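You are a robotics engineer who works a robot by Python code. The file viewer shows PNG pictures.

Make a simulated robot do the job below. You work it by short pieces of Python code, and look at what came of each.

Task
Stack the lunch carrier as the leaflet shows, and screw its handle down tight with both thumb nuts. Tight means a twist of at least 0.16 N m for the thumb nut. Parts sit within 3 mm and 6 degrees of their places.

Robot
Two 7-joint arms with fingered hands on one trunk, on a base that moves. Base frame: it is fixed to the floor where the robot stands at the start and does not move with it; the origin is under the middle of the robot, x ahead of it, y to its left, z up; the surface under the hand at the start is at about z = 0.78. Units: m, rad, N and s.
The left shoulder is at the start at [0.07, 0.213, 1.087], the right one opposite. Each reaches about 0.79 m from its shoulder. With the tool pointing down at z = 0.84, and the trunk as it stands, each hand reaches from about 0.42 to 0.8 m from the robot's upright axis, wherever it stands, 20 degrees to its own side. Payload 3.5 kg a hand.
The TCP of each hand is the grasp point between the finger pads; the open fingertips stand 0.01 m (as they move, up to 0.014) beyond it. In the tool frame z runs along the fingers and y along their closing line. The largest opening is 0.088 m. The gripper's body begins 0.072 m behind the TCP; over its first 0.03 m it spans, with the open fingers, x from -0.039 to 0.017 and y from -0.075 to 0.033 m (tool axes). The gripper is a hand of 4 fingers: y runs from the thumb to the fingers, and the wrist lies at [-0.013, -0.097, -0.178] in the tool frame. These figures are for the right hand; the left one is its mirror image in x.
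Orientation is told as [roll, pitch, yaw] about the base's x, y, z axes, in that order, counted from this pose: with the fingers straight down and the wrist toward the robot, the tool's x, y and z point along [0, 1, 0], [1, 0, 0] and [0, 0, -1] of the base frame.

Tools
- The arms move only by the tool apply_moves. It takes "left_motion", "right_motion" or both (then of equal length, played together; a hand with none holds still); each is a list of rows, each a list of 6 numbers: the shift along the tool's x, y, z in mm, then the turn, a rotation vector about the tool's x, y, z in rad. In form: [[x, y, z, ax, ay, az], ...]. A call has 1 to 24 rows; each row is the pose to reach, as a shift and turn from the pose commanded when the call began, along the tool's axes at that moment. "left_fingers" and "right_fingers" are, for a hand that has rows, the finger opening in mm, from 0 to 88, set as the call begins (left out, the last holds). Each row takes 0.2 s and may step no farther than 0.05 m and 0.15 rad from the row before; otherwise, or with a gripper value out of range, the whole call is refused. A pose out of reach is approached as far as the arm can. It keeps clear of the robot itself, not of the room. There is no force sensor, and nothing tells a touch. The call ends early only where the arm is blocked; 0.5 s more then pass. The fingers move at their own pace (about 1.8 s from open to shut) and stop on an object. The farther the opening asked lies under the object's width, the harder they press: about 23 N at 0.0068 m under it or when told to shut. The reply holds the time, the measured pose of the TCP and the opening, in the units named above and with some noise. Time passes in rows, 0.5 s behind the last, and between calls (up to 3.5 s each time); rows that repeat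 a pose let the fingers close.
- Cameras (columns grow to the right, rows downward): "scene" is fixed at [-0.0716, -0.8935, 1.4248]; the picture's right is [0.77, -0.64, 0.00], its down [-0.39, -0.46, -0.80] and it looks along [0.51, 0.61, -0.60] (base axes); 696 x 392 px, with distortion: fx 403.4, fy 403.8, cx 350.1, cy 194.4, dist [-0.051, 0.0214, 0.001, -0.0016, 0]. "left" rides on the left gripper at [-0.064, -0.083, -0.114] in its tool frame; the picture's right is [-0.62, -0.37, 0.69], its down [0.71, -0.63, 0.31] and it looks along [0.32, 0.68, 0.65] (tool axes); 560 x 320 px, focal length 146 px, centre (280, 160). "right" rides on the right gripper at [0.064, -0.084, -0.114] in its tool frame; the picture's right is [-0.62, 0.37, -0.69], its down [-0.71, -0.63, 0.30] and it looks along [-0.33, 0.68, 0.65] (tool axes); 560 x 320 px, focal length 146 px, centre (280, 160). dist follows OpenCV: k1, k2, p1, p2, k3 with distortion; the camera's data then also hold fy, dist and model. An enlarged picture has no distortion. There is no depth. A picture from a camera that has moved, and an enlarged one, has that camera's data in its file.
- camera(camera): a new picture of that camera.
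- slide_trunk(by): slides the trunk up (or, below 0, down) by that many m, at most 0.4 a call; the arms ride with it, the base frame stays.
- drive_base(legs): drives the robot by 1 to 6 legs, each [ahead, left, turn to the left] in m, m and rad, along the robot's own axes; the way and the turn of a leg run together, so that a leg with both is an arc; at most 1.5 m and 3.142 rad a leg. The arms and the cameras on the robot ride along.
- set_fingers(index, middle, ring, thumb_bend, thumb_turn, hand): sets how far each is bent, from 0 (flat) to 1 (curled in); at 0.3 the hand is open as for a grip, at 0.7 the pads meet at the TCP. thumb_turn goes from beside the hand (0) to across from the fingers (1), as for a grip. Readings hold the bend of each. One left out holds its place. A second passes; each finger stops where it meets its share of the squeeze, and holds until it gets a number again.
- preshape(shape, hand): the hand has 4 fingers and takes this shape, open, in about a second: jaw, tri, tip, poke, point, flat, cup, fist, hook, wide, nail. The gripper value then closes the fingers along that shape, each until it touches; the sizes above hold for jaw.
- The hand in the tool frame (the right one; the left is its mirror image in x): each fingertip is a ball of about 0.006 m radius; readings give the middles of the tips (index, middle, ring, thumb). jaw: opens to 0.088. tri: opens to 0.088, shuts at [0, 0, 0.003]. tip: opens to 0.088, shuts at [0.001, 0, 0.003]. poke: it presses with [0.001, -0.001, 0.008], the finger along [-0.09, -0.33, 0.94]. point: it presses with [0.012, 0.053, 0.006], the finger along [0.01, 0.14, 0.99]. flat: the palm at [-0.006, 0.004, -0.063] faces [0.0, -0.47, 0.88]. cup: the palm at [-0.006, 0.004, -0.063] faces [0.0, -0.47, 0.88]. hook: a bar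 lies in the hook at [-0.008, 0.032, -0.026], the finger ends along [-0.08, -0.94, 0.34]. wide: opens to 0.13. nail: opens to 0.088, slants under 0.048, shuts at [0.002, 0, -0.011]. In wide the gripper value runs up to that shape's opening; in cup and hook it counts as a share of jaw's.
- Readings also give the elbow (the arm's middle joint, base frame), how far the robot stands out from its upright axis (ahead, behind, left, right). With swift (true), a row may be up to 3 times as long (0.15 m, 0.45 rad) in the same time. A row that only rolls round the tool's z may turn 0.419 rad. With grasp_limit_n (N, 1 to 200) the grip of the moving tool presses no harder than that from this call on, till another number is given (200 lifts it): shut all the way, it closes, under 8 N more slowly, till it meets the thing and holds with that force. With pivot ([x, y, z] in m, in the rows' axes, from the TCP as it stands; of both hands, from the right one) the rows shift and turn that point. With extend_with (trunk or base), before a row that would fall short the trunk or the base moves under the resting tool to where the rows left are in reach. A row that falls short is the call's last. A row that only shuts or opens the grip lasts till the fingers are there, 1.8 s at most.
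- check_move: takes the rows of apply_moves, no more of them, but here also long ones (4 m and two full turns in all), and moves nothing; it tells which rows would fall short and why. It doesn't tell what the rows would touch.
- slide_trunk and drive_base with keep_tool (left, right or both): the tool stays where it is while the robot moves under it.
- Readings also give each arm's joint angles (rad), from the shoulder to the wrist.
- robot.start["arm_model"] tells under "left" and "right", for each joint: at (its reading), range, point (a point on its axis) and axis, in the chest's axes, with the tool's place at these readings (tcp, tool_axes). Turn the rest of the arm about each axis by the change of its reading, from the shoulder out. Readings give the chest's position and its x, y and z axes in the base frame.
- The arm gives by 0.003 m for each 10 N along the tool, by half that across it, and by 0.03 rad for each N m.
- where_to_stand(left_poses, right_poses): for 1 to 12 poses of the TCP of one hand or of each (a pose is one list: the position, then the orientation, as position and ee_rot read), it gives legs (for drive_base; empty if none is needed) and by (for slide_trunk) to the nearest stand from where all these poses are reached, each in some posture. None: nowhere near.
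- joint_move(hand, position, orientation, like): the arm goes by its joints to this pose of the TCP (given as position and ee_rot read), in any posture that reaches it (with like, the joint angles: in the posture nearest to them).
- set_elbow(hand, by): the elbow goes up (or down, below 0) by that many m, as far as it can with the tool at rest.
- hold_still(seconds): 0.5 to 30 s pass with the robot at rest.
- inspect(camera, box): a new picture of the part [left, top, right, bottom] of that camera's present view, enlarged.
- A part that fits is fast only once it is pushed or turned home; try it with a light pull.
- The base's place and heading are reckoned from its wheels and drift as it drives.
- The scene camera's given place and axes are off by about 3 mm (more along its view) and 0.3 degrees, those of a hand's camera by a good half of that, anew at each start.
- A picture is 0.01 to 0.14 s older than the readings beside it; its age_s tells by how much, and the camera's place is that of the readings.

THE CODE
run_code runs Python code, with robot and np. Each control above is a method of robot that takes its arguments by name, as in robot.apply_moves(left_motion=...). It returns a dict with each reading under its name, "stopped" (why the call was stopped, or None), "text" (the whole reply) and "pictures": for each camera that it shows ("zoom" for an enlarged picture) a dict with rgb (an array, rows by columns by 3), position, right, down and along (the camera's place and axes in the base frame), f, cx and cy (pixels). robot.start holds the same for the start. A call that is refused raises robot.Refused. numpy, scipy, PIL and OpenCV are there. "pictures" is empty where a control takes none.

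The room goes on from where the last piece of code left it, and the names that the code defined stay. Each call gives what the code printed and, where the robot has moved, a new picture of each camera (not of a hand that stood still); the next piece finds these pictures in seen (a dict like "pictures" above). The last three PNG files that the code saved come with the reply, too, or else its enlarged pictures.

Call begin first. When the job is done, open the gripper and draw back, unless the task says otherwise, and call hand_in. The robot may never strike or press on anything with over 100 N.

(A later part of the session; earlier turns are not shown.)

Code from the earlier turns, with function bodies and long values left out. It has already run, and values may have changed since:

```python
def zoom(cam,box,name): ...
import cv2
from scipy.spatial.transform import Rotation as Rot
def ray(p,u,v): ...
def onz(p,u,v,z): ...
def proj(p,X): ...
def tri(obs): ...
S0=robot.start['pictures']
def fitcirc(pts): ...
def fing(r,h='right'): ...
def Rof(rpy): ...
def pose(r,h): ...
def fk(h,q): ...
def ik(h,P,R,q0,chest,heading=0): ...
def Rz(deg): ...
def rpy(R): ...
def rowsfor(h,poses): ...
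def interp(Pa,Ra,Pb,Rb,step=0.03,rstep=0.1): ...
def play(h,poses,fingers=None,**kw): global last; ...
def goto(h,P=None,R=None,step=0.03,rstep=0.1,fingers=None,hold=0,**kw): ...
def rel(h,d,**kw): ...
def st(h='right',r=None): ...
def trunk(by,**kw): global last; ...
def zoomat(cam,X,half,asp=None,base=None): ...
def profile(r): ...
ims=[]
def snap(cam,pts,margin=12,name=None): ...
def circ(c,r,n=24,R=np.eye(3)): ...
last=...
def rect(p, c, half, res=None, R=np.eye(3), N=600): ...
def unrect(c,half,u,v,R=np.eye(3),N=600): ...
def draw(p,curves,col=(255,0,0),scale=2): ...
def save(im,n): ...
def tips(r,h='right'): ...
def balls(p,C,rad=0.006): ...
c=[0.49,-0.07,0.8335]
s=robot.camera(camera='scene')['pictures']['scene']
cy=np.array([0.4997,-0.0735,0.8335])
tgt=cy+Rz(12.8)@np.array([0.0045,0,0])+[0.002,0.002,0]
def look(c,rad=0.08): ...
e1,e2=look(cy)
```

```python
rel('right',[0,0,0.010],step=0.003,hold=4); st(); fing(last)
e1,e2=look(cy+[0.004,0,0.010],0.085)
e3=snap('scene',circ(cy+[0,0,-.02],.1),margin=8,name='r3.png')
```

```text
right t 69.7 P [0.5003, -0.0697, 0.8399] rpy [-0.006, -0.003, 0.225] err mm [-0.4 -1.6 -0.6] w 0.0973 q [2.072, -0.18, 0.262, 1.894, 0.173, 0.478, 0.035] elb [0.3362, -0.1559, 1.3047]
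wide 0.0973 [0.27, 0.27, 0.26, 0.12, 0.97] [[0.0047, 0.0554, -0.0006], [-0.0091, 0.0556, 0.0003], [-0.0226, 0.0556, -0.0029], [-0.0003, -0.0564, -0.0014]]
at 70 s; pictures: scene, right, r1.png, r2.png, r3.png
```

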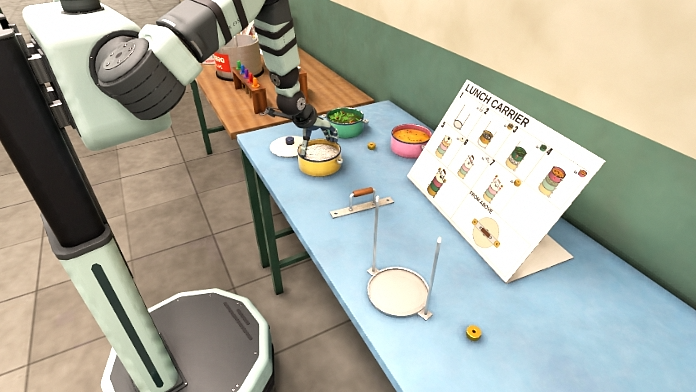

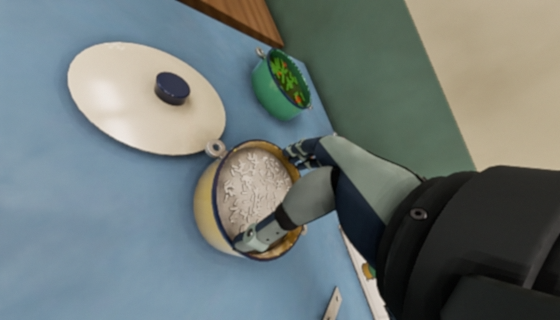

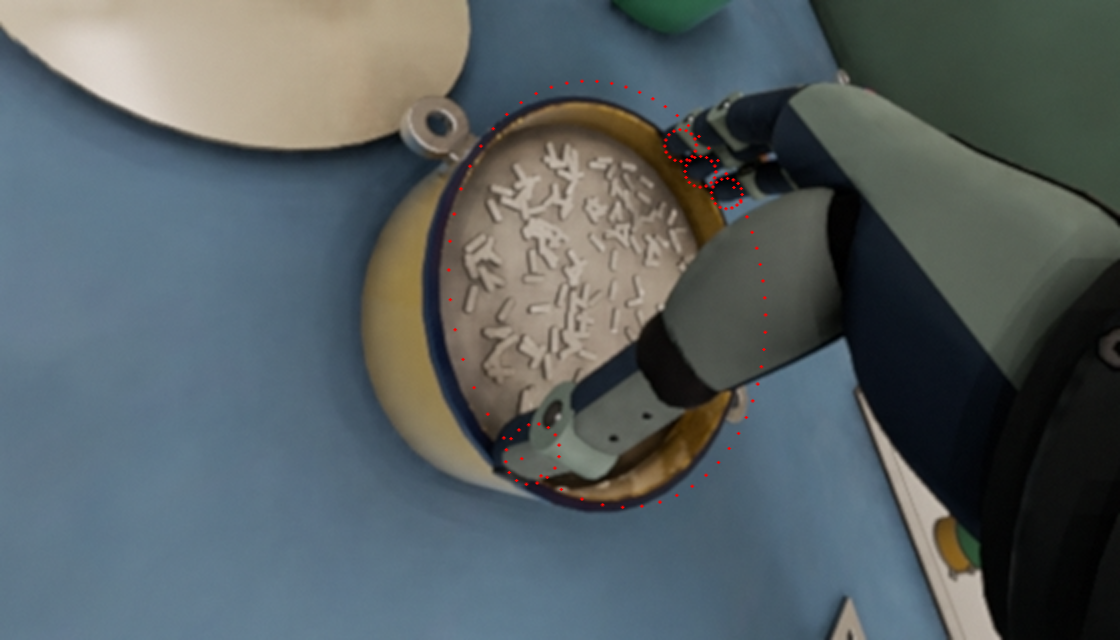

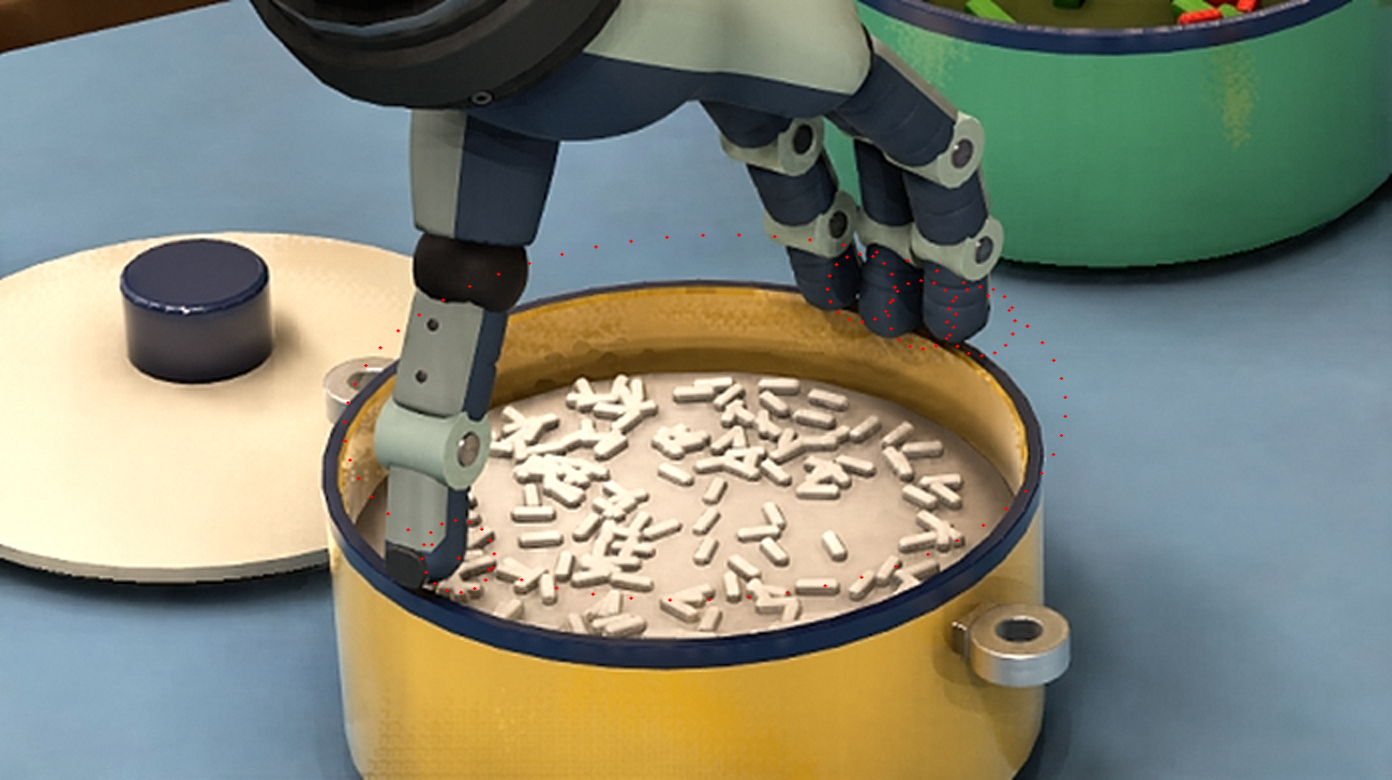

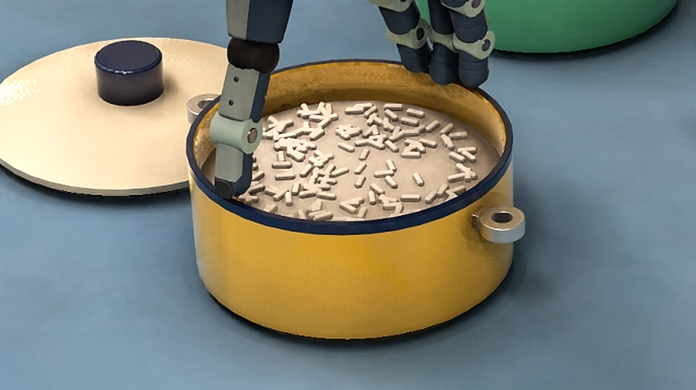

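```python
rel('right',[0,0,0.03],step=0.008)
goto('right',[0.47,-0.078,0.93],fingers=70,hold=2)
e1=snap('right',circ(cy,0.085),margin=3)
e2=snap('scene',circ(cy,0.09),margin=3)
save(np.hstack([rect(e1,cy,.09),rect(e2,cy,.09)]),'r1.png')
last=robot.preshape(shape='tri',hand='right'); fing(last)
goto('right',fingers=30,hold=8); fing(last)
goto('right',fingers=5,hold=6); fing(last)
goto('right',fingers=30,hold=4); fing(last)
```

```text
tri 0.0815 [0.31, 0.3, 0.93, 0.34, 0.97] [[0.0068, 0.0492, 0.0024], [-0.007, 0.0497, 0.0034], [-0.0213, -0.0064, -0.0436], [0.0004, -0.0498, 0.0008]]
tri 0.0315 [0.56, 0.56, 0.95, 0.56, 1.0] [[0.0079, 0.0213, 0.0037], [-0.0067, 0.0205, 0.0032], [-0.021, -0.0055, -0.0463], [0.0006, -0.0208, 0.0012]]
tri 0.0034 [0.67, 0.67, 0.95, 0.68, 1.0] [[0.0084, 0.0086, 0.0045], [-0.0066, 0.0091, 0.003], [-0.021, -0.0055, -0.0463], [-0.0006, -0.0086, 0.0029]]
tri 0.0279 [0.56, 0.56, 0.95, 0.57, 1.0] [[0.0089, 0.0211, 0.0043], [-0.007, 0.0213, 0.0041], [-0.021, -0.0055, -0.0463], [0.0003, -0.0224, 0.0032]]
at 81 s; pictures: scene, right, r1.png
```

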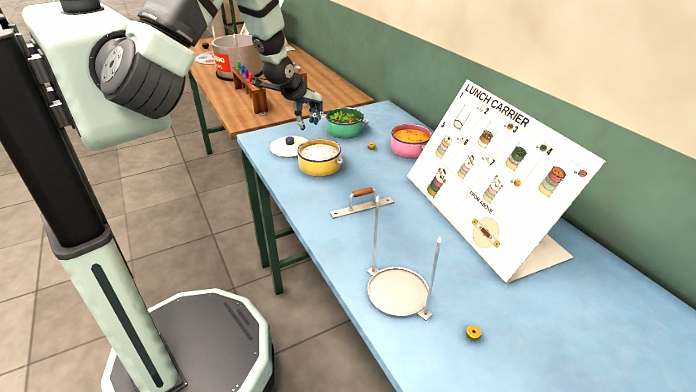

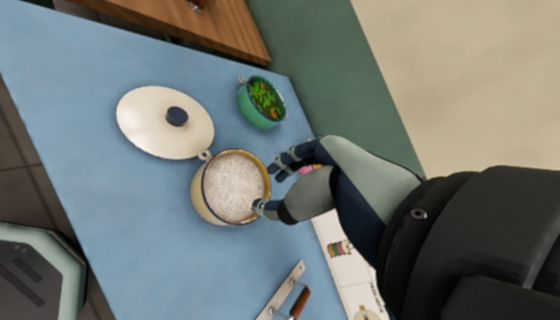

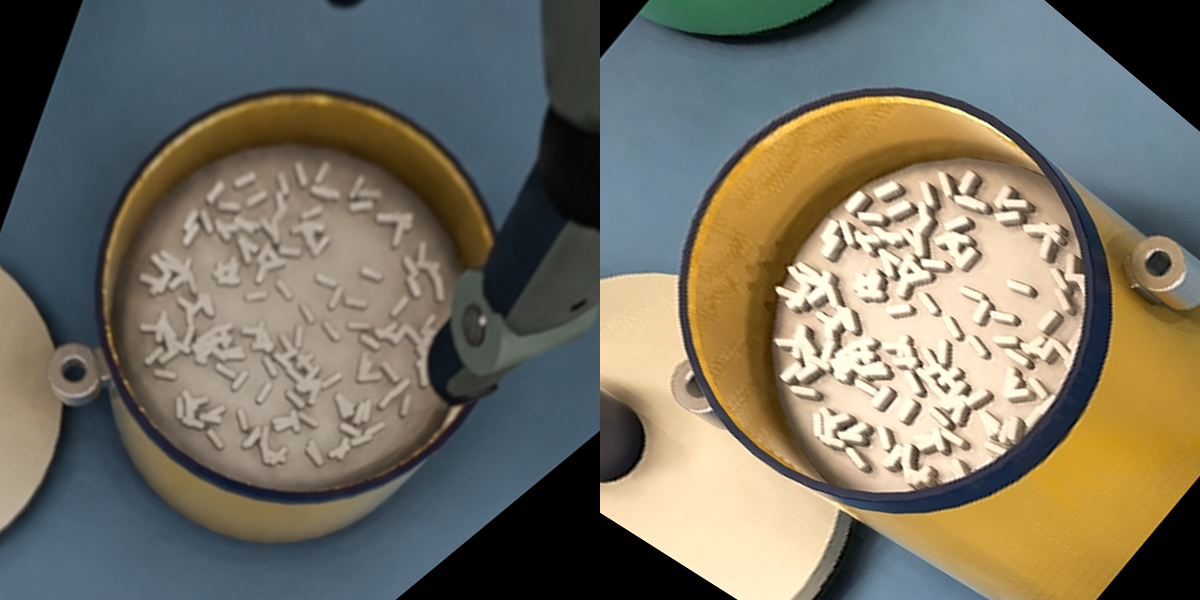

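```python
cy=np.array([0.5002,-0.0745,0.8335]); yaw=14.0
def Rt(yaw,beta): return Rz(yaw)@Rot.from_rotvec([-np.radians(beta),0,0]).as_matrix()
def dirv(yaw): return np.array([np.cos(np.radians(yaw)),np.sin(np.radians(yaw)),0])
G=cy-0.0618*dirv(yaw)+[0,0,-0.0063]; RG=Rt(yaw,22)
print(robot.check_move(right_motion=rowsfor('right',[(G+[0,0,.05],RG),(G,RG)]))['text'])
goto('right',G+[0.001,0.0015,0.05],RG,step=0.02,rstep=0.08,hold=1)
goto('right',G+[0.001,0.0015,0.02],RG,step=0.01,hold=3); st()
e1,e2=look(cy)
```

```text
every row is in reach
right fingertips at the last pose, as now bent (base frame): [[0.458, -0.078, 0.831], [0.462, -0.092, 0.832], [0.423, -0.116, 0.868], [0.421, -0.095, 0.816]]
right t 83.6 P [0.443, -0.0887, 0.8459] rpy [-0.006, -0.385, 0.253] err mm [ 1.8 -0.7 -1.3] w 0.028 q [1.899, -0.122, 0.316, 2.21, 0.452, 1.319, 0.194] elb [0.3558, -0.1675, 1.2533]
at 84 s; pictures: scene, right, r1.png, r2.png
```

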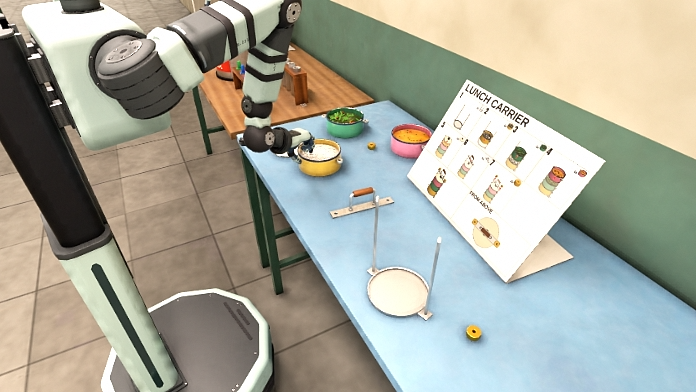

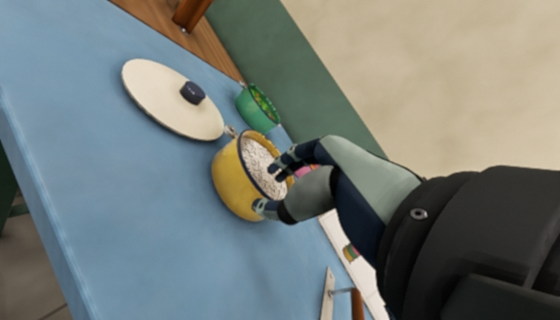

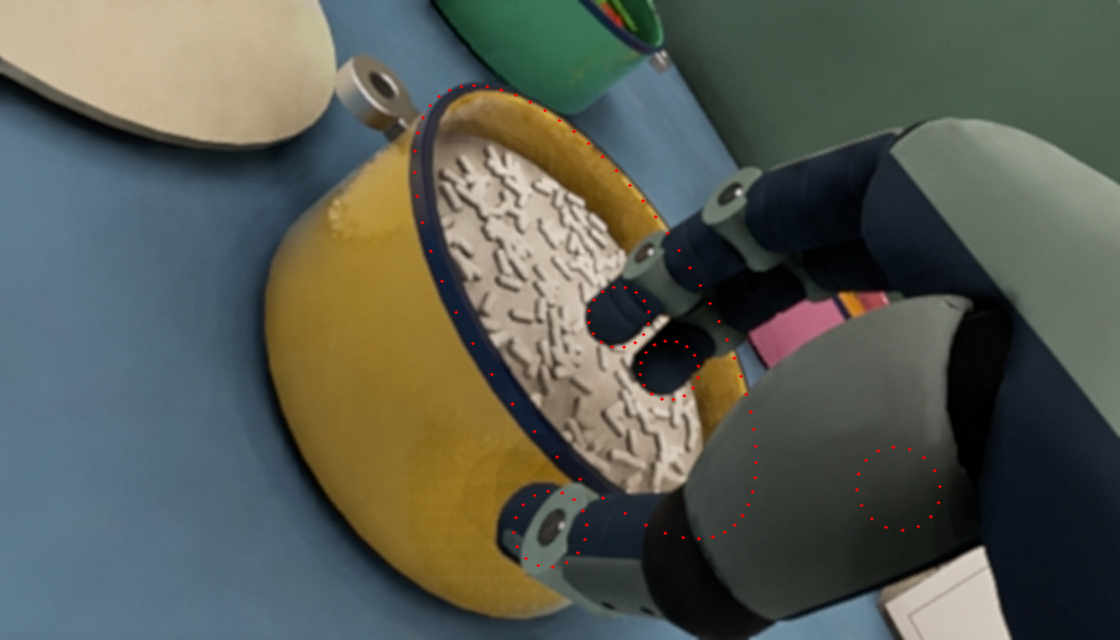

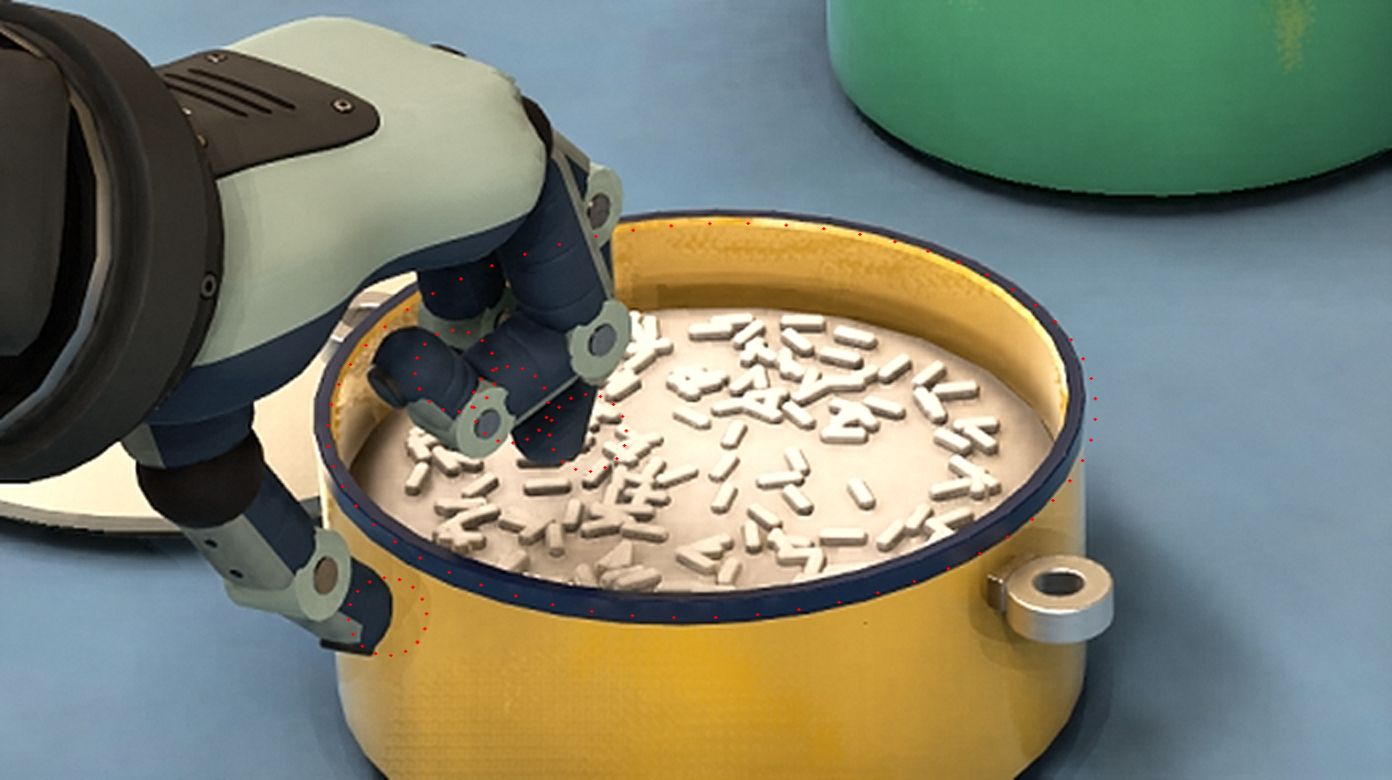

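```python
goto('right',G+[0.001,0.0012,0.0],RG,step=0.007,hold=2); st()
goto('right',fingers=0,hold=12,grasp_limit_n=7); fing(last); st()
e1,e2=look(cy)
```

```text
right t 85.4 P [0.4403, -0.0897, 0.8263] rpy [-0.006, -0.385, 0.253] err mm [-0.9 -1.4 -0.9] w 0.028 q [1.84, -0.166, 0.265, 2.157, 0.419, 1.337, 0.209] elb [0.3581, -0.1554, 1.2401]
tri 0.0 [0.69, 0.7, 1.0, 0.69, 1.0] [[0.0086, 0.0037, 0.0035], [-0.0076, 0.004, 0.0031], [-0.0209, -0.0032, -0.0551], [-0.0003, -0.0067, 0.0019]]
right t 89.0 P [0.443, -0.0891, 0.8293] rpy [-0.01, -0.39, 0.253] err mm [ 1.8 -0.8  2.1] w 0.0 q [1.845, -0.161, 0.271, 2.161, 0.422, 1.337, 0.208] elb [0.3555, -0.1597, 1.2405]
at 89 s; pictures: scene, right, r1.png, r2.png
```

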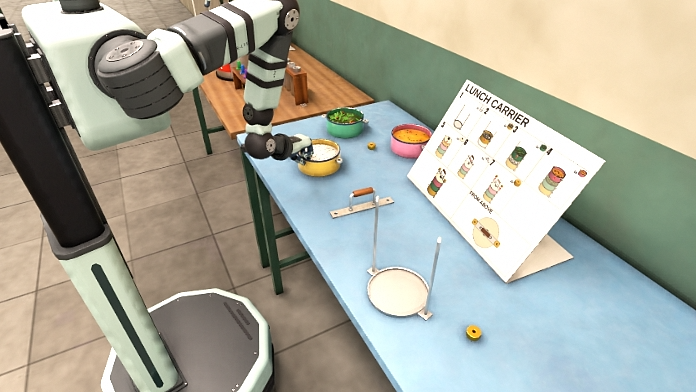

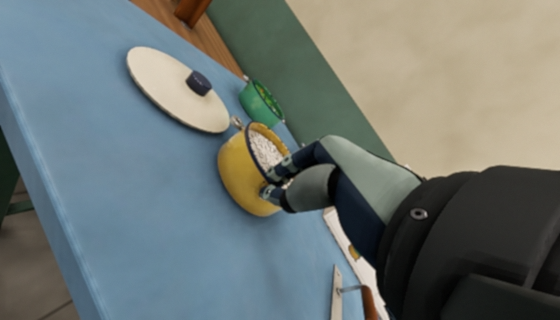

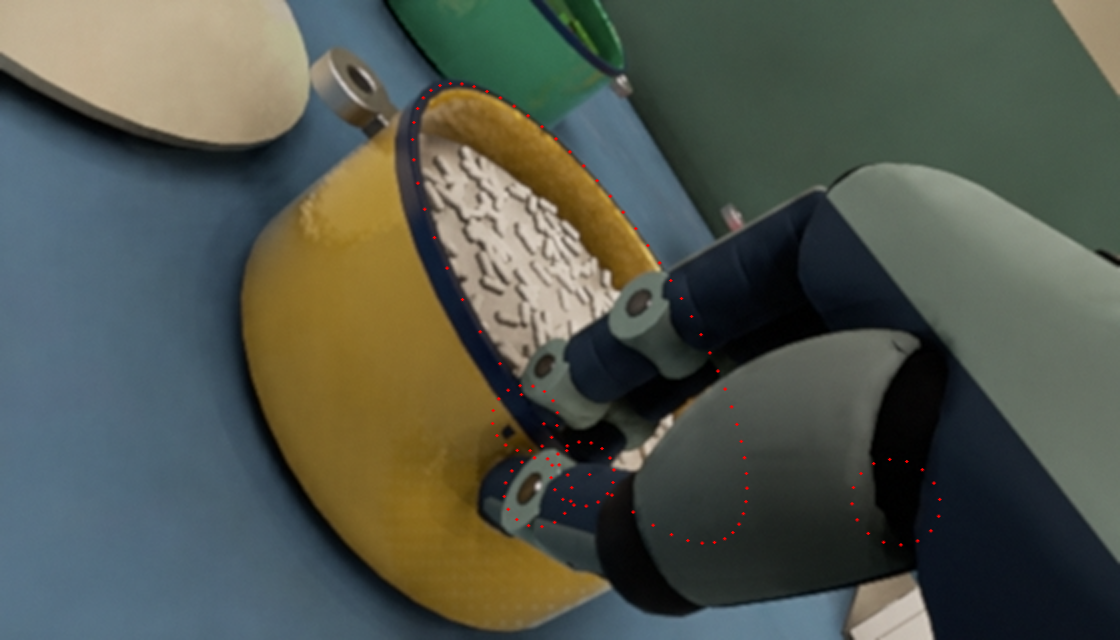

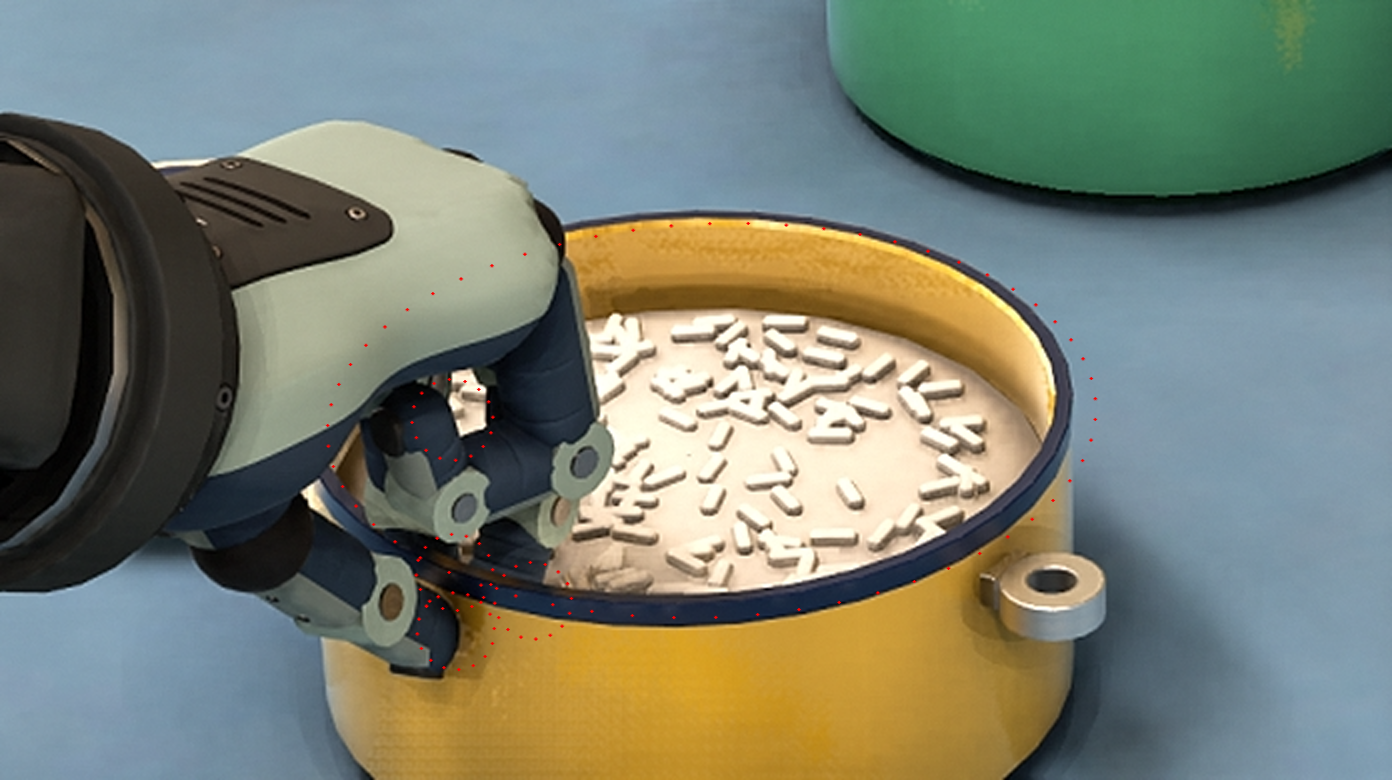

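```python
goto('right',fingers=0,hold=4,grasp_limit_n=200); fing(last); st()
f0=snap('scene',circ(cy+[0,0,-.02],.1),margin=8)
rel('right',[0,0,0.012],step=0.003,hold=4); st(); fing(last)
e1,e2=look(cy+[0,0,0.012])
f1=snap('scene',circ(cy+[0,0,-.02],.1),margin=8)
save(np.vstack([f0['rgb'],f1['rgb']]),'r3.png')
```

```text
tri 0.0 [0.7, 0.71, 1.0, 0.7, 1.0] [[0.0065, 0.0029, 0.004], [-0.0091, 0.0042, 0.0028], [-0.0209, -0.0032, -0.0551], [-0.0011, -0.0064, 0.0017]]
right t 90.1 P [0.4423, -0.0895, 0.8298] rpy [-0.009, -0.388, 0.254] err mm [ 1.1 -1.2  2.6] w 0.0 q [1.847, -0.161, 0.271, 2.161, 0.422, 1.335, 0.208] elb [0.3555, -0.1597, 1.2405]
right t 91.8 P [0.441, -0.0897, 0.8385] rpy [-0.003, -0.383, 0.251] err mm [-0.2 -1.4 -0.7] w 0.0 q [1.88, -0.141, 0.291, 2.194, 0.431, 1.326, 0.202] elb [0.3592, -0.1626, 1.2455]
tri 0.0 [0.7, 0.7, 1.0, 0.7, 1.0] [[0.0065, 0.0029, 0.004], [-0.0089, 0.0048, 0.0045], [-0.0209, -0.0032, -0.0551], [-0.0011, -0.0064, 0.0017]]
at 92 s; pictures: scene, right, r1.png, r2.png, r3.png
```

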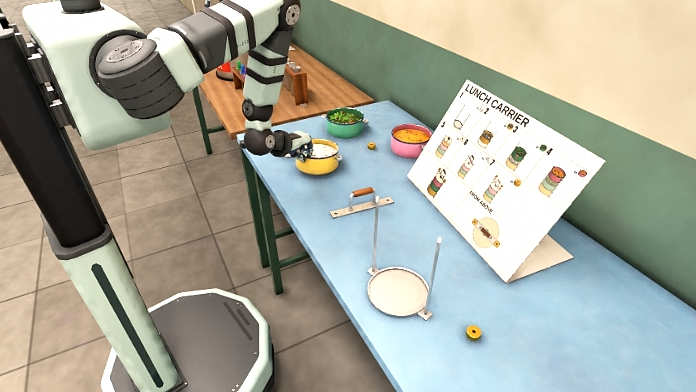

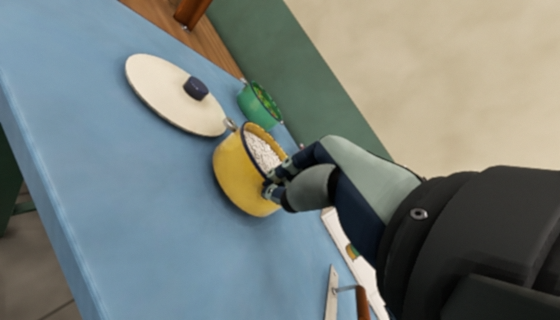

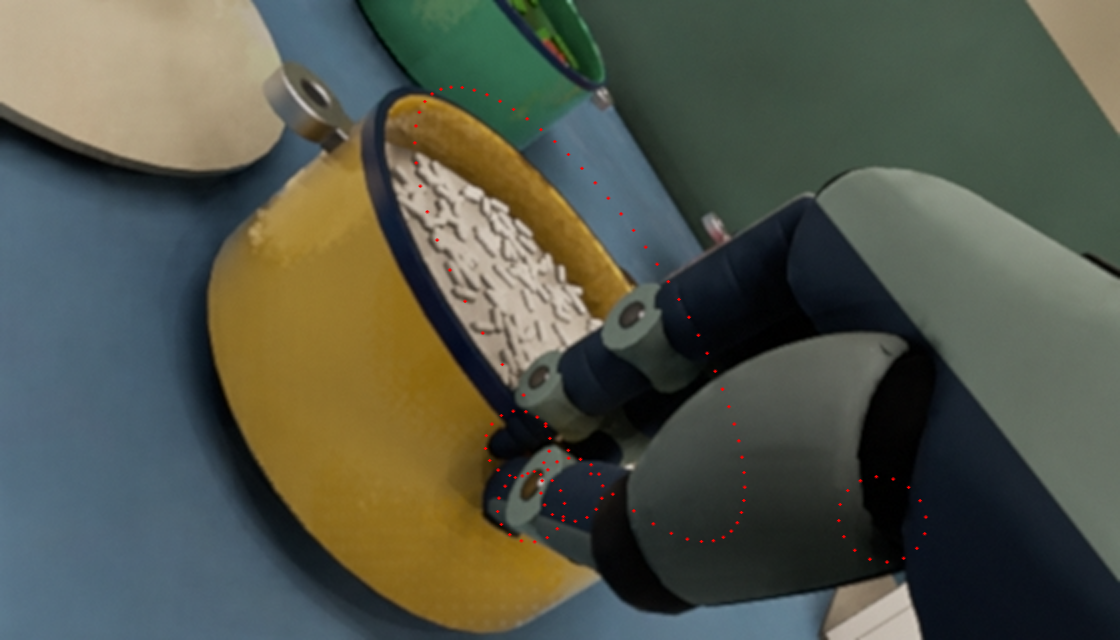

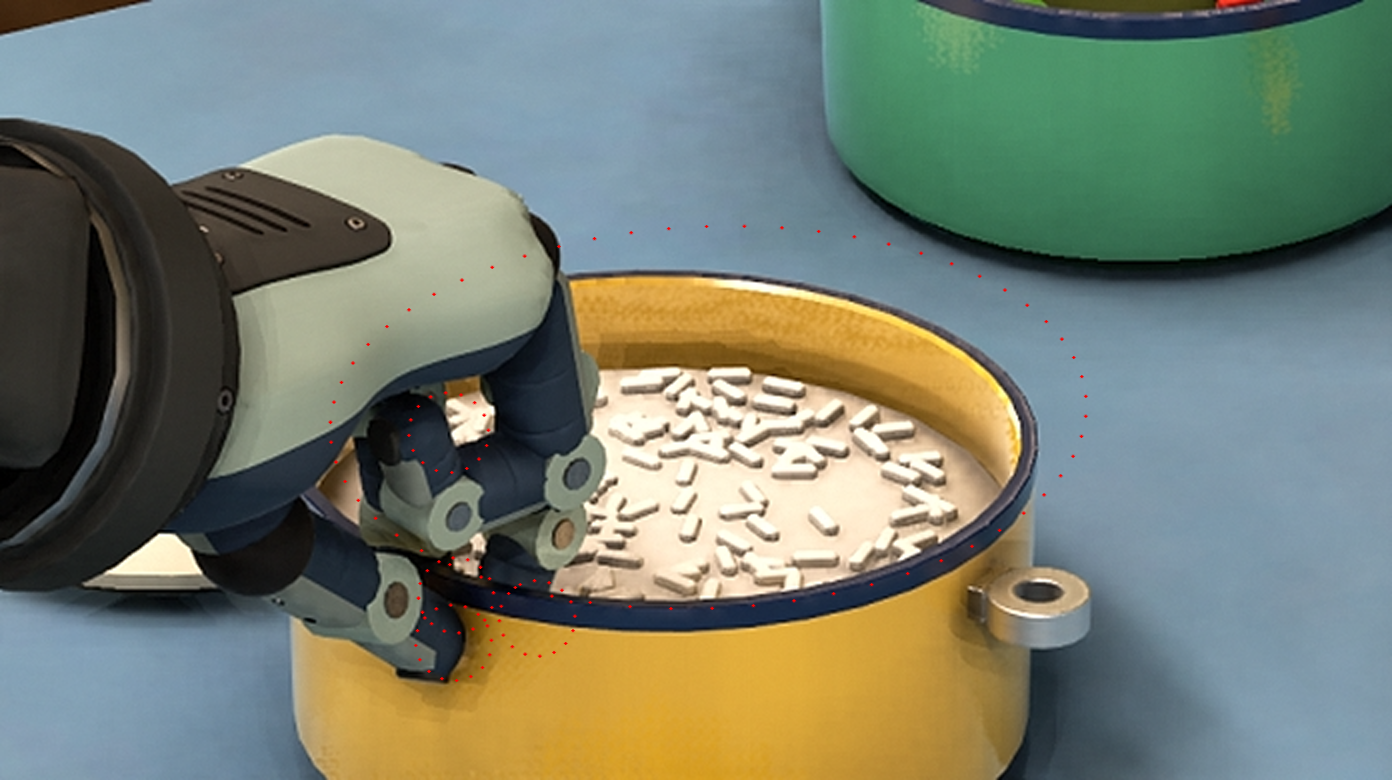

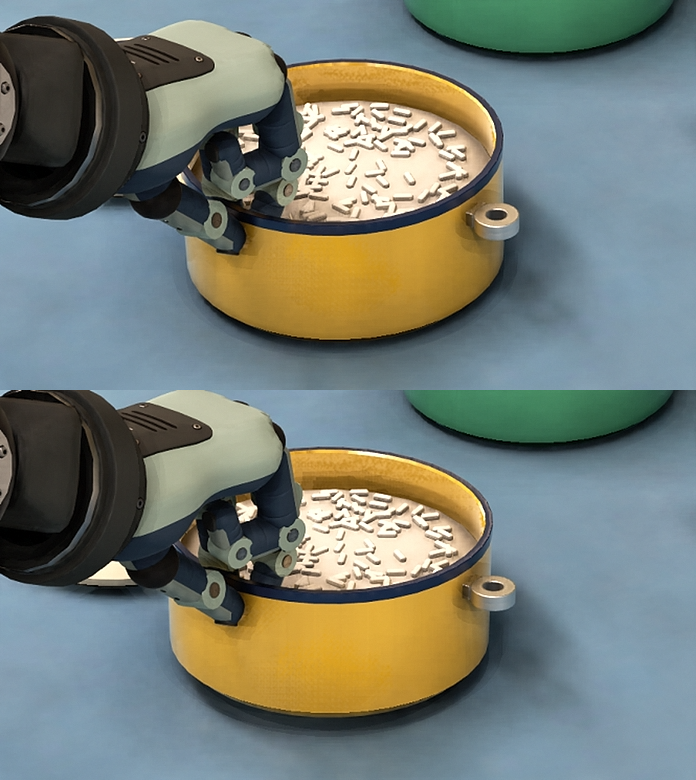

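```python
rel('right',[0,0,-0.012],step=0.003,hold=2)
goto('right',fingers=30,hold=6); fing(last)
rel('right',[0,0,0.03],step=0.008)
rel('right',[0,0,0.05],step=0.02,hold=2); st()
e1=snap('right',circ(cy,0.085),margin=3)
e2=snap('scene',circ(cy,0.09),margin=3)
save(np.hstack([rect(e1,cy,.09),rect(e2,cy,.09)]),'r1.png')
goto('right',[0.42,-0.30,1.10],Rz(0))
goto('right',[0.42,-0.55,1.13],Rof([-0.37,0,-0.85]),hold=3); st()
ims=[]
for b,t in ((0.7,0.5),(0.75,0.55),(0.8,0.6),(0.85,0.65)):
    r=robot.set_fingers(index=b,middle=b,ring=b,thumb_bend=t,thumb_turn=1.0,hand='right'); r=robot.hold_still(seconds=1); fing(r); ims.append(profile(r)[:,100:700])
save(np.vstack([np.hstack(ims[:2]),np.hstack(ims[2:])]),'p1.png')
```

```text
tri 0.0287 [0.56, 0.56, 0.95, 0.58, 1.0] [[0.0074, 0.0211, 0.0034], [-0.0069, 0.0219, 0.0023], [-0.0208, -0.0053, -0.0471], [-0.0002, -0.022, 0.0029]]
right t 98.8 P [0.4406, -0.0879, 0.9073] rpy [-0.002, -0.386, 0.252] err mm [-0.6  0.4  0.1] w 0.0287 q [2.059, 0.066, 0.503, 2.363, 0.639, 1.241, 0.176] elb [0.3435, -0.2191, 1.3056]
!! None 0.19210572609893753 time: 100.7
left_position: [0.4481, 0.2812, 1.1815]
left_ee_rot: [-0.001, 0.002, 0.0]
left_width: 0.0875
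left_shape: jaw
left_bend: [0.3, 0.3, 0.3, 0.3, 0.97]
left_fingertips: [[-0.0055, 0.0486, 0.0016], [0.0089, 0.0507, 0.003], [0.0237, 0.0497, 0.0001], [-0.0001, -0.0503, 0.0005]]
left_joint angles: [2.906, 0.927, 0.799, 2.063, 1.22, -0.257, -0.546]
left_elbow: [0.1352, 0.4348, 1.3702]
right_position: [0.4332, -0.1579, 0.9714]
right_ee_rot: [0.009, -0.251, 0.166]
right_width: 0.0287
right_shape: tri
right_bend: [0.56, 0.56, 0.95, 0.58, 1.0]
right_fingertips: [[0.0074, 0.0211, 0.0034], [-0.0069, 0.0219, 0.0023], [-0.0208, -0.0053, -0.0471], [-0.0002, -0.022, 0.0029]]
right_joint angles: [2.484, 0.319, 0.269, 2.513, 0.227, 0.866, -0.229]
right_elbow: [0.2632, -0.2985, 1.3932]
right hand out of reach, approached as far as the arm can: row 4 (row 4: joint 4 at its end (1 is at the shoulder); short by 0.02 m and 0.035 rad)
right joints allow a turn about the tool's z of: [0.0, 0.0]
trunk travel left (down, up): [-0.75, 0.09]
robot x, y, heading: [0.0022, -0.0007, -0.002]
stands out: [0.512, 0.265, 0.514, 0.362]
chest position: [0.0027, 0.0007, 1.1863]
chest axes: [[1.0, 0.0, -0.0025], [0.0, 1.0, -0.0006], [0.0025, 0.0006, 1.0]]
Traceback (most recent call last):
  File "code26", line 8, in <module>
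    goto('right',[0.42,-0.30,1.10],Rz(0))
    ~~~~^^^^^^^^^^^^^^^^^^^^^^^^^^^^^^^^^
  File "code11", line 43, in goto
    return play(h,interp(*cmd[h],P,R,step,rstep)+[(P,R)]*hold,fingers,**kw)
  File "code11", line 38, in play
    print('!!',last['stopped'],e,last['text']); cmd[h]=[P,R]; raise RuntimeError('move fell short')
                                                              ^^^^^^^^^^^^^^^^^^^^^^^^^^^^^^^^^^^^^
RuntimeError: move fell short
at 101 s; pictures: scene, right, r1.png
```

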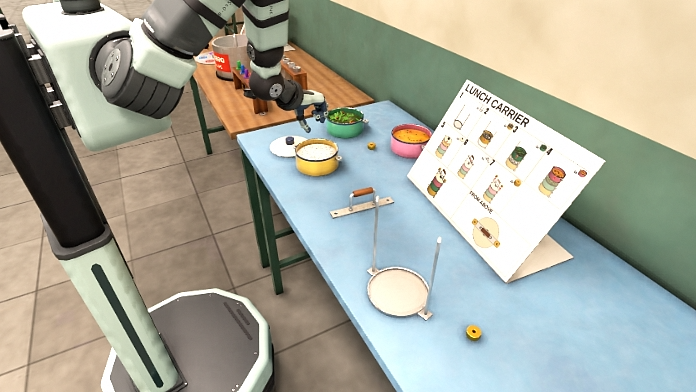

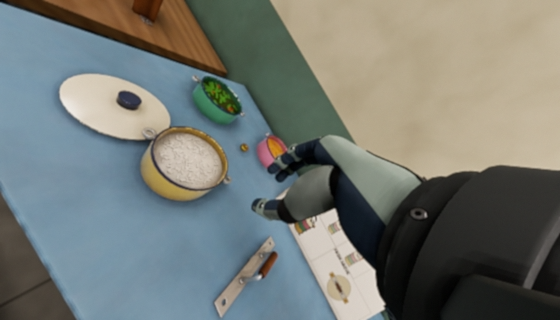

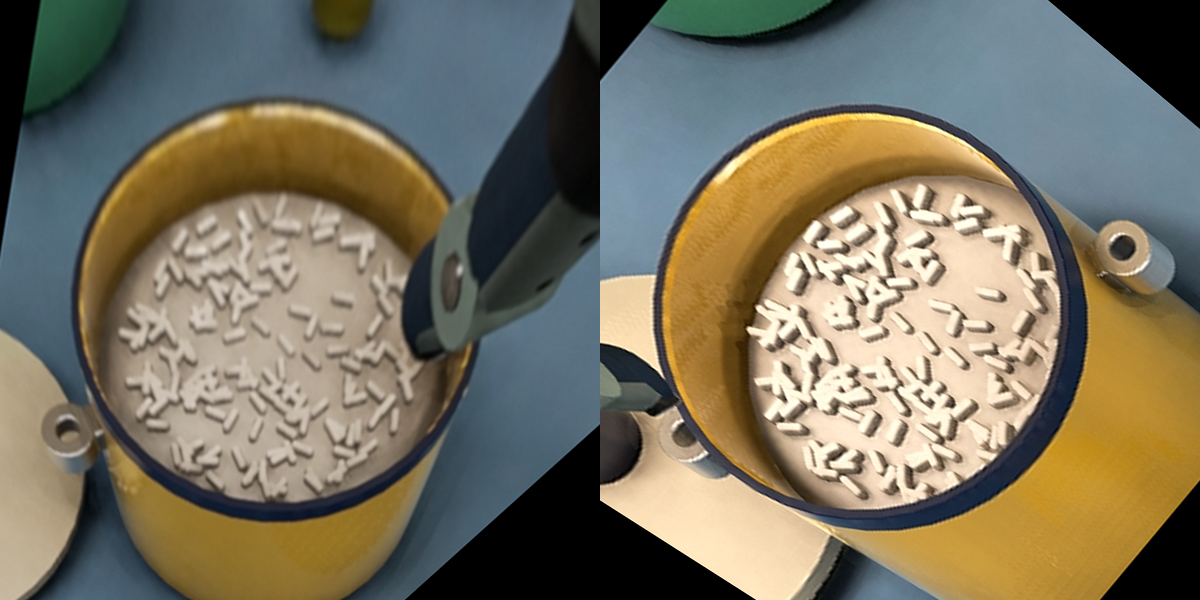

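```python
goto('right',[0.50,-0.2,1.02],Rz(0)); st()
goto('right',[0.50,-0.35,1.12],Rz(0)); st()
goto('right',[0.42,-0.55,1.13],Rof([-0.37,0,-0.85]),hold=3); st()
ims=[]
for b,t in ((0.7,0.5),(0.75,0.55),(0.8,0.6),(0.85,0.65)):
    r=robot.set_fingers(index=b,middle=b,ring=b,thumb_bend=t,thumb_turn=1.0,hand='right'); r=robot.hold_still(seconds=1); fing(r); ims.append(profile(r)[:,100:700])
save(np.vstack([np.hstack(ims[:2]),np.hstack(ims[2:])]),'p1.png')
```

```text
right t 102.0 P [0.5014, -0.2011, 1.0213] rpy [-0.002, -0.007, -0.003] err mm [ 1.4 -1.1  1.3] w 0.0284 q [2.649, 0.278, 0.241, 2.142, 0.339, 0.131, -0.105] elb [0.2301, -0.2878, 1.4285]
right t 103.8 P [0.501, -0.3522, 1.1212] rpy [-0.001, -0.008, -0.002] err mm [ 1.  -2.2  1.2] w 0.0284 q [2.96, 0.41, -0.208, 1.943, 0.115, -0.293, -0.476] elb [0.1464, -0.3337, 1.4458]
right t 106.7 P [0.4208, -0.5519, 1.1307] rpy [-0.367, -0.003, -0.855] err mm [ 0.8 -1.9  0.7] w 0.0284 q [2.775, 0.218, -0.483, 1.768, 0.525, -0.325, -0.133] elb [0.1964, -0.2895, 1.444]
fingers 0.0203 [0.68, 0.69, 0.78, 0.55, 1.0] [[0.0052, 0.0065, 0.0042], [-0.0098, 0.0064, 0.0043], [-0.0208, -0.0039, -0.0159], [-0.0001, -0.0291, 0.0024]]
fingers 0.0064 [0.75, 0.75, 0.75, 0.6, 1.0] [[0.0051, -0.0025, -0.0029], [-0.0089, -0.0018, -0.0037], [-0.0217, -0.0021, -0.0077], [-0.0005, -0.0229, 0.0035]]
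fingers 0.0017 [0.8, 0.8, 0.8, 0.61, 1.0] [[0.0045, -0.0099, -0.0121], [-0.0092, -0.0082, -0.0131], [-0.0195, -0.0094, -0.0163], [0.0005, -0.017, 0.0028]]
fingers 0.0087 [0.84, 0.85, 0.85, 0.42, 1.0] [[0.0038, -0.0118, -0.0207], [-0.0082, -0.0111, -0.0238], [-0.0201, -0.0127, -0.0263], [0.0004, -0.0147, 0.0028]]
at 115 s; pictures: scene, right, p1.png
```

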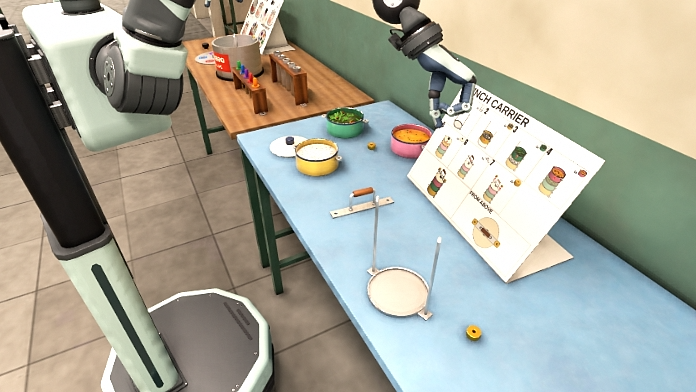

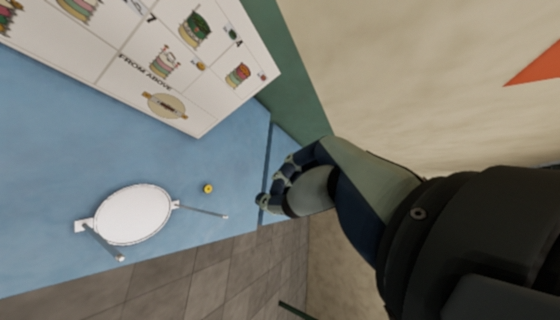

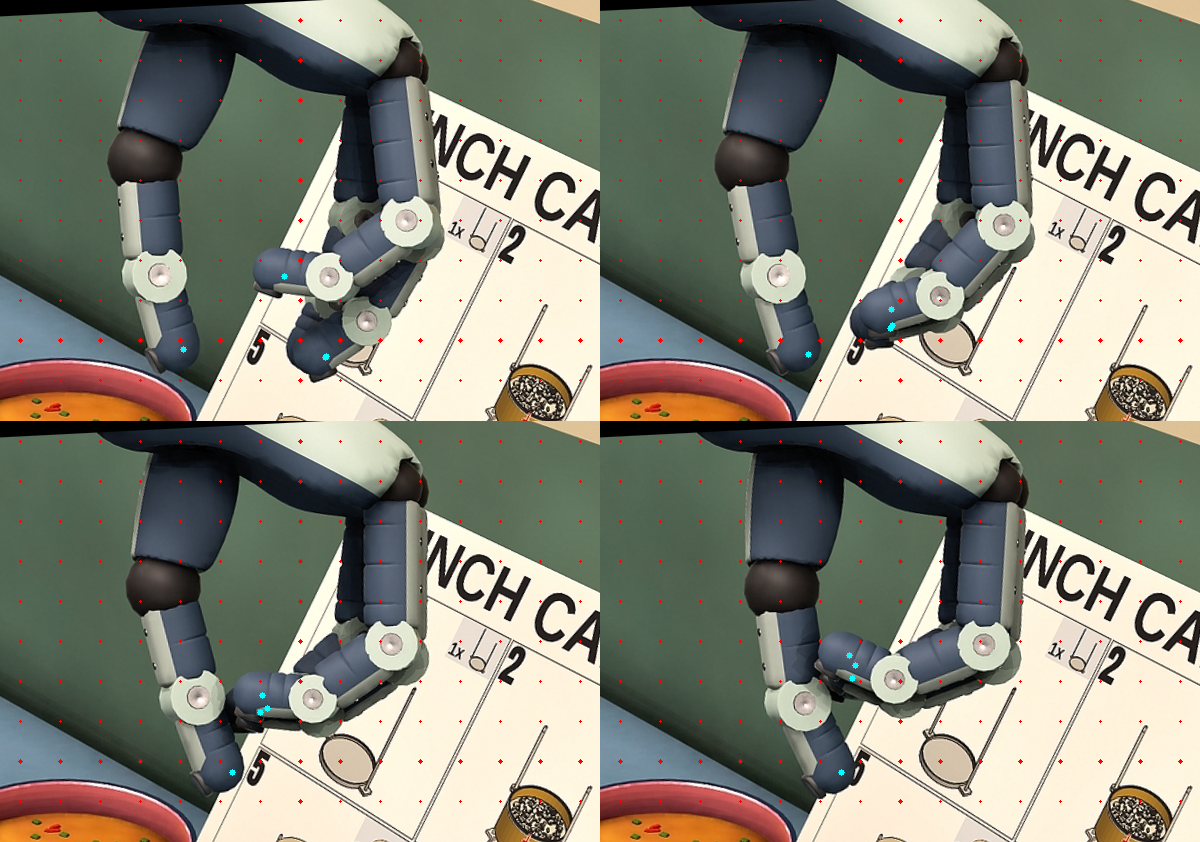

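```python
r=robot.set_fingers(index=.785,middle=.785,ring=.45,thumb_bend=.35,thumb_turn=1.0,hand='right'); last=robot.hold_still(seconds=1); fing(last)
BETA=25
cf=np.array([0.342,-0.55,0.78])
def chk(poses,h='right'):
    t=robot.check_move(**{h+'_motion':rowsfor(h,poses)})['text']; return t.split('\n')[0]
for yw in (0,-10):
  print(yw,chk([(np.array([0.2985,-0.55,1.05]),Rt(yw,BETA)),(np.array([0.2985,-0.55,0.95]),Rt(yw,BETA)),(np.array([0.2985,-0.55,0.82]),Rt(yw,BETA))]))
q0=np.array([2.0,0.6,-0.6,1.9,-0.5,0.8,-0.6])
for ch in ([0,0,1.187],[0,0,1.27],[-0.05,-0.05,1.187],[-0.05,-0.1,1.187],[0,-0.1,1.187]):
    print('chest',ch)
    for n,P,y in [('yel',(.458,-.085,.82),23),('grn',(.663,.02,.82),35),('pink',(.7305,-.167,.82),-15),('fr lo',(.2985,-.55,.82),0),('fr hi',(.2985,-.55,1.04),0)]:
        q,e=ik('right',np.array(P),Rt(y,BETA),q0,np.array(ch)); print(' ',n,q.round(2),round(e,4))
```

```text
fingers 0.0242 [0.78, 0.78, 0.45, 0.33, 0.98] [[0.0037, -0.0083, -0.0089], [-0.0082, -0.0054, -0.0098], [-0.0231, 0.0341, 0.0], [0.0001, -0.045, 0.0033]]
0 every row is in reach
-10 every row is in reach
chest [0, 0, 1.187]
  yel [ 1.69 -0.03 -0.08  2.   -1.13  1.16 -1.21] 0.0
  grn [ 1.55 -0.1   0.23  0.96 -0.34  0.34 -0.58] 0.0
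  pink [ 1.45  0.02  0.58  0.73  0.44  0.49 -0.24] 0.0
  fr lo [ 1.82  1.31 -0.59  1.5  -1.39  0.18 -1.32] 0.0
  fr hi [ 2.81  0.76 -1.56  1.93 -1.42 -0.07 -1.13] 0.0
chest [0, 0, 1.27]
  yel [ 1.42  0.03 -0.01  1.7  -1.02  1.12 -1.18] 0.0
  grn [ 1.05 -0.14  0.32  0.23 -0.35  0.05 -0.66] 0.0001
  pink [ 1.01 -0.02  1.33  0.2   0.    0.44 -1.19] 0.0136
  fr lo [ 0.84  1.17  0.19  1.09 -1.44  0.37 -1.15] 0.0
  fr hi [ 2.63  0.99 -1.41  1.85 -1.43  0.05 -1.27] 0.0
chest [-0.05, -0.05, 1.187]
  yel [ 1.77 -0.04  0.21  1.85 -0.38  1.06 -0.66] 0.0
  grn [ 1.16 -0.21  1.14  0.2  -0.   -0.14 -1.4 ] 0.0097
  pink [ 1.13 -0.1   1.71  0.2   0.    0.49 -1.58] 0.0244
  fr lo [ 1.89  1.21 -0.51  1.7  -1.27  0.28 -1.43] 0.0
  fr hi [ 2.68  0.63 -1.37  2.11 -1.38  0.09 -1.15] 0.0
chest [-0.05, -0.1, 1.187]
  yel [ 1.71 -0.03  0.45  1.79 -0.08  1.06 -0.6 ] 0.0
  grn [ 1.17 -0.3   1.05  0.2  -0.   -0.05 -1.29] 0.0258
  pink [ 1.13 -0.17  1.67  0.2   0.    0.54 -1.54] 0.035
  fr lo [ 1.83  1.17 -0.45  1.88 -1.33  0.38 -1.6 ] 0.0
  fr hi [ 2.77  0.57 -1.33  2.33 -1.28  0.13 -1.3 ] 0.0
chest [0, -0.1, 1.187]
  yel [ 1.67  0.02  0.48  1.94 -0.2   1.22 -0.78] 0.0
  grn [ 1.42 -0.35  0.17  0.63 -0.14  0.23 -0.36] 0.0
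  pink [ 1.22 -0.19  1.14  0.3   0.38  0.59 -0.85] 0.0
  fr lo [ 1.92  1.32 -0.58  1.94 -1.37  0.25 -1.75] 0.0
  fr hi [ 2.82  0.62 -1.56  2.4  -1.39 -0.01 -1.45] 0.0
at 117 s; pictures: scene, right
```

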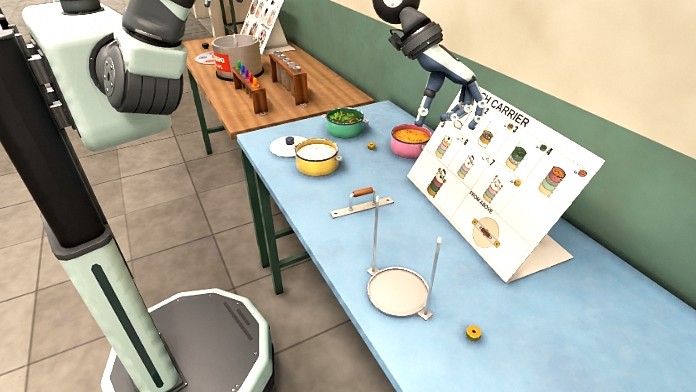

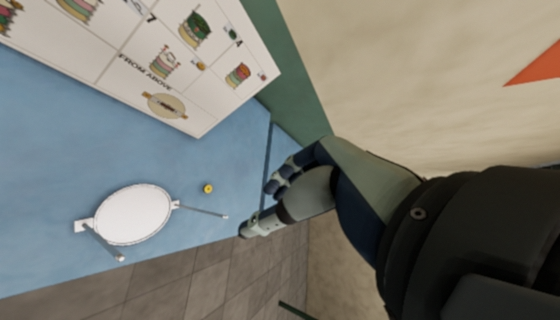

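```python
goto('right',[0.36,-0.55,1.10],Rt(0,10)); st()
goto('right',[0.2985,-0.55,1.04],Rt(0,BETA),step=0.02,rstep=0.07); 
goto('right',[0.2985,-0.55,0.99],Rt(0,BETA),step=0.02,hold=4); st()
rA=np.array([0.3412,-0.478,0.981]); rB=np.array([0.3436,-0.6217,0.981])
def snap2(cam,X,half=None):
    half=half or (33 if cam=='scene' else 27)
    return zoomat(cam,X,half)
g1=snap2('right',rA); g2=snap2('right',rB); g3=snap2('scene',rA); g4=snap2('scene',rB)
def mark(p,pts,col=(255,0,0)):
    im=p['rgb'].copy()
    for u,v in proj(p,np.array(pts)): cv2.drawMarker(im,(int(round(u)),int(round(v))),col,cv2.MARKER_CROSS,7,1)
    return im
save(np.hstack([mark(g1,[rA]),mark(g2,[rB])]),'r1.png'); save(np.hstack([mark(g3,[rA]),mark(g4,[rB])]),'r2.png')
```

```text
right t 120.4 P [0.3615, -0.5511, 1.0978] rpy [0.0, -0.18, -0.001] err mm [ 1.5 -1.1 -2.2] w 0.0241 q [2.95, 0.487, -1.25, 1.838, -0.878, -0.316, -0.789] elb [0.1231, -0.373, 1.4305]
right t 123.3 P [0.2999, -0.5515, 0.9905] rpy [0.005, -0.44, -0.006] err mm [ 1.4 -1.5  0.5] w 0.0241 q [2.89, 0.908, -1.527, 1.923, -1.309, -0.052, -1.26] elb [0.1117, -0.4631, 1.3419]
at 123 s; pictures: scene, right, r1.png, r2.png
```

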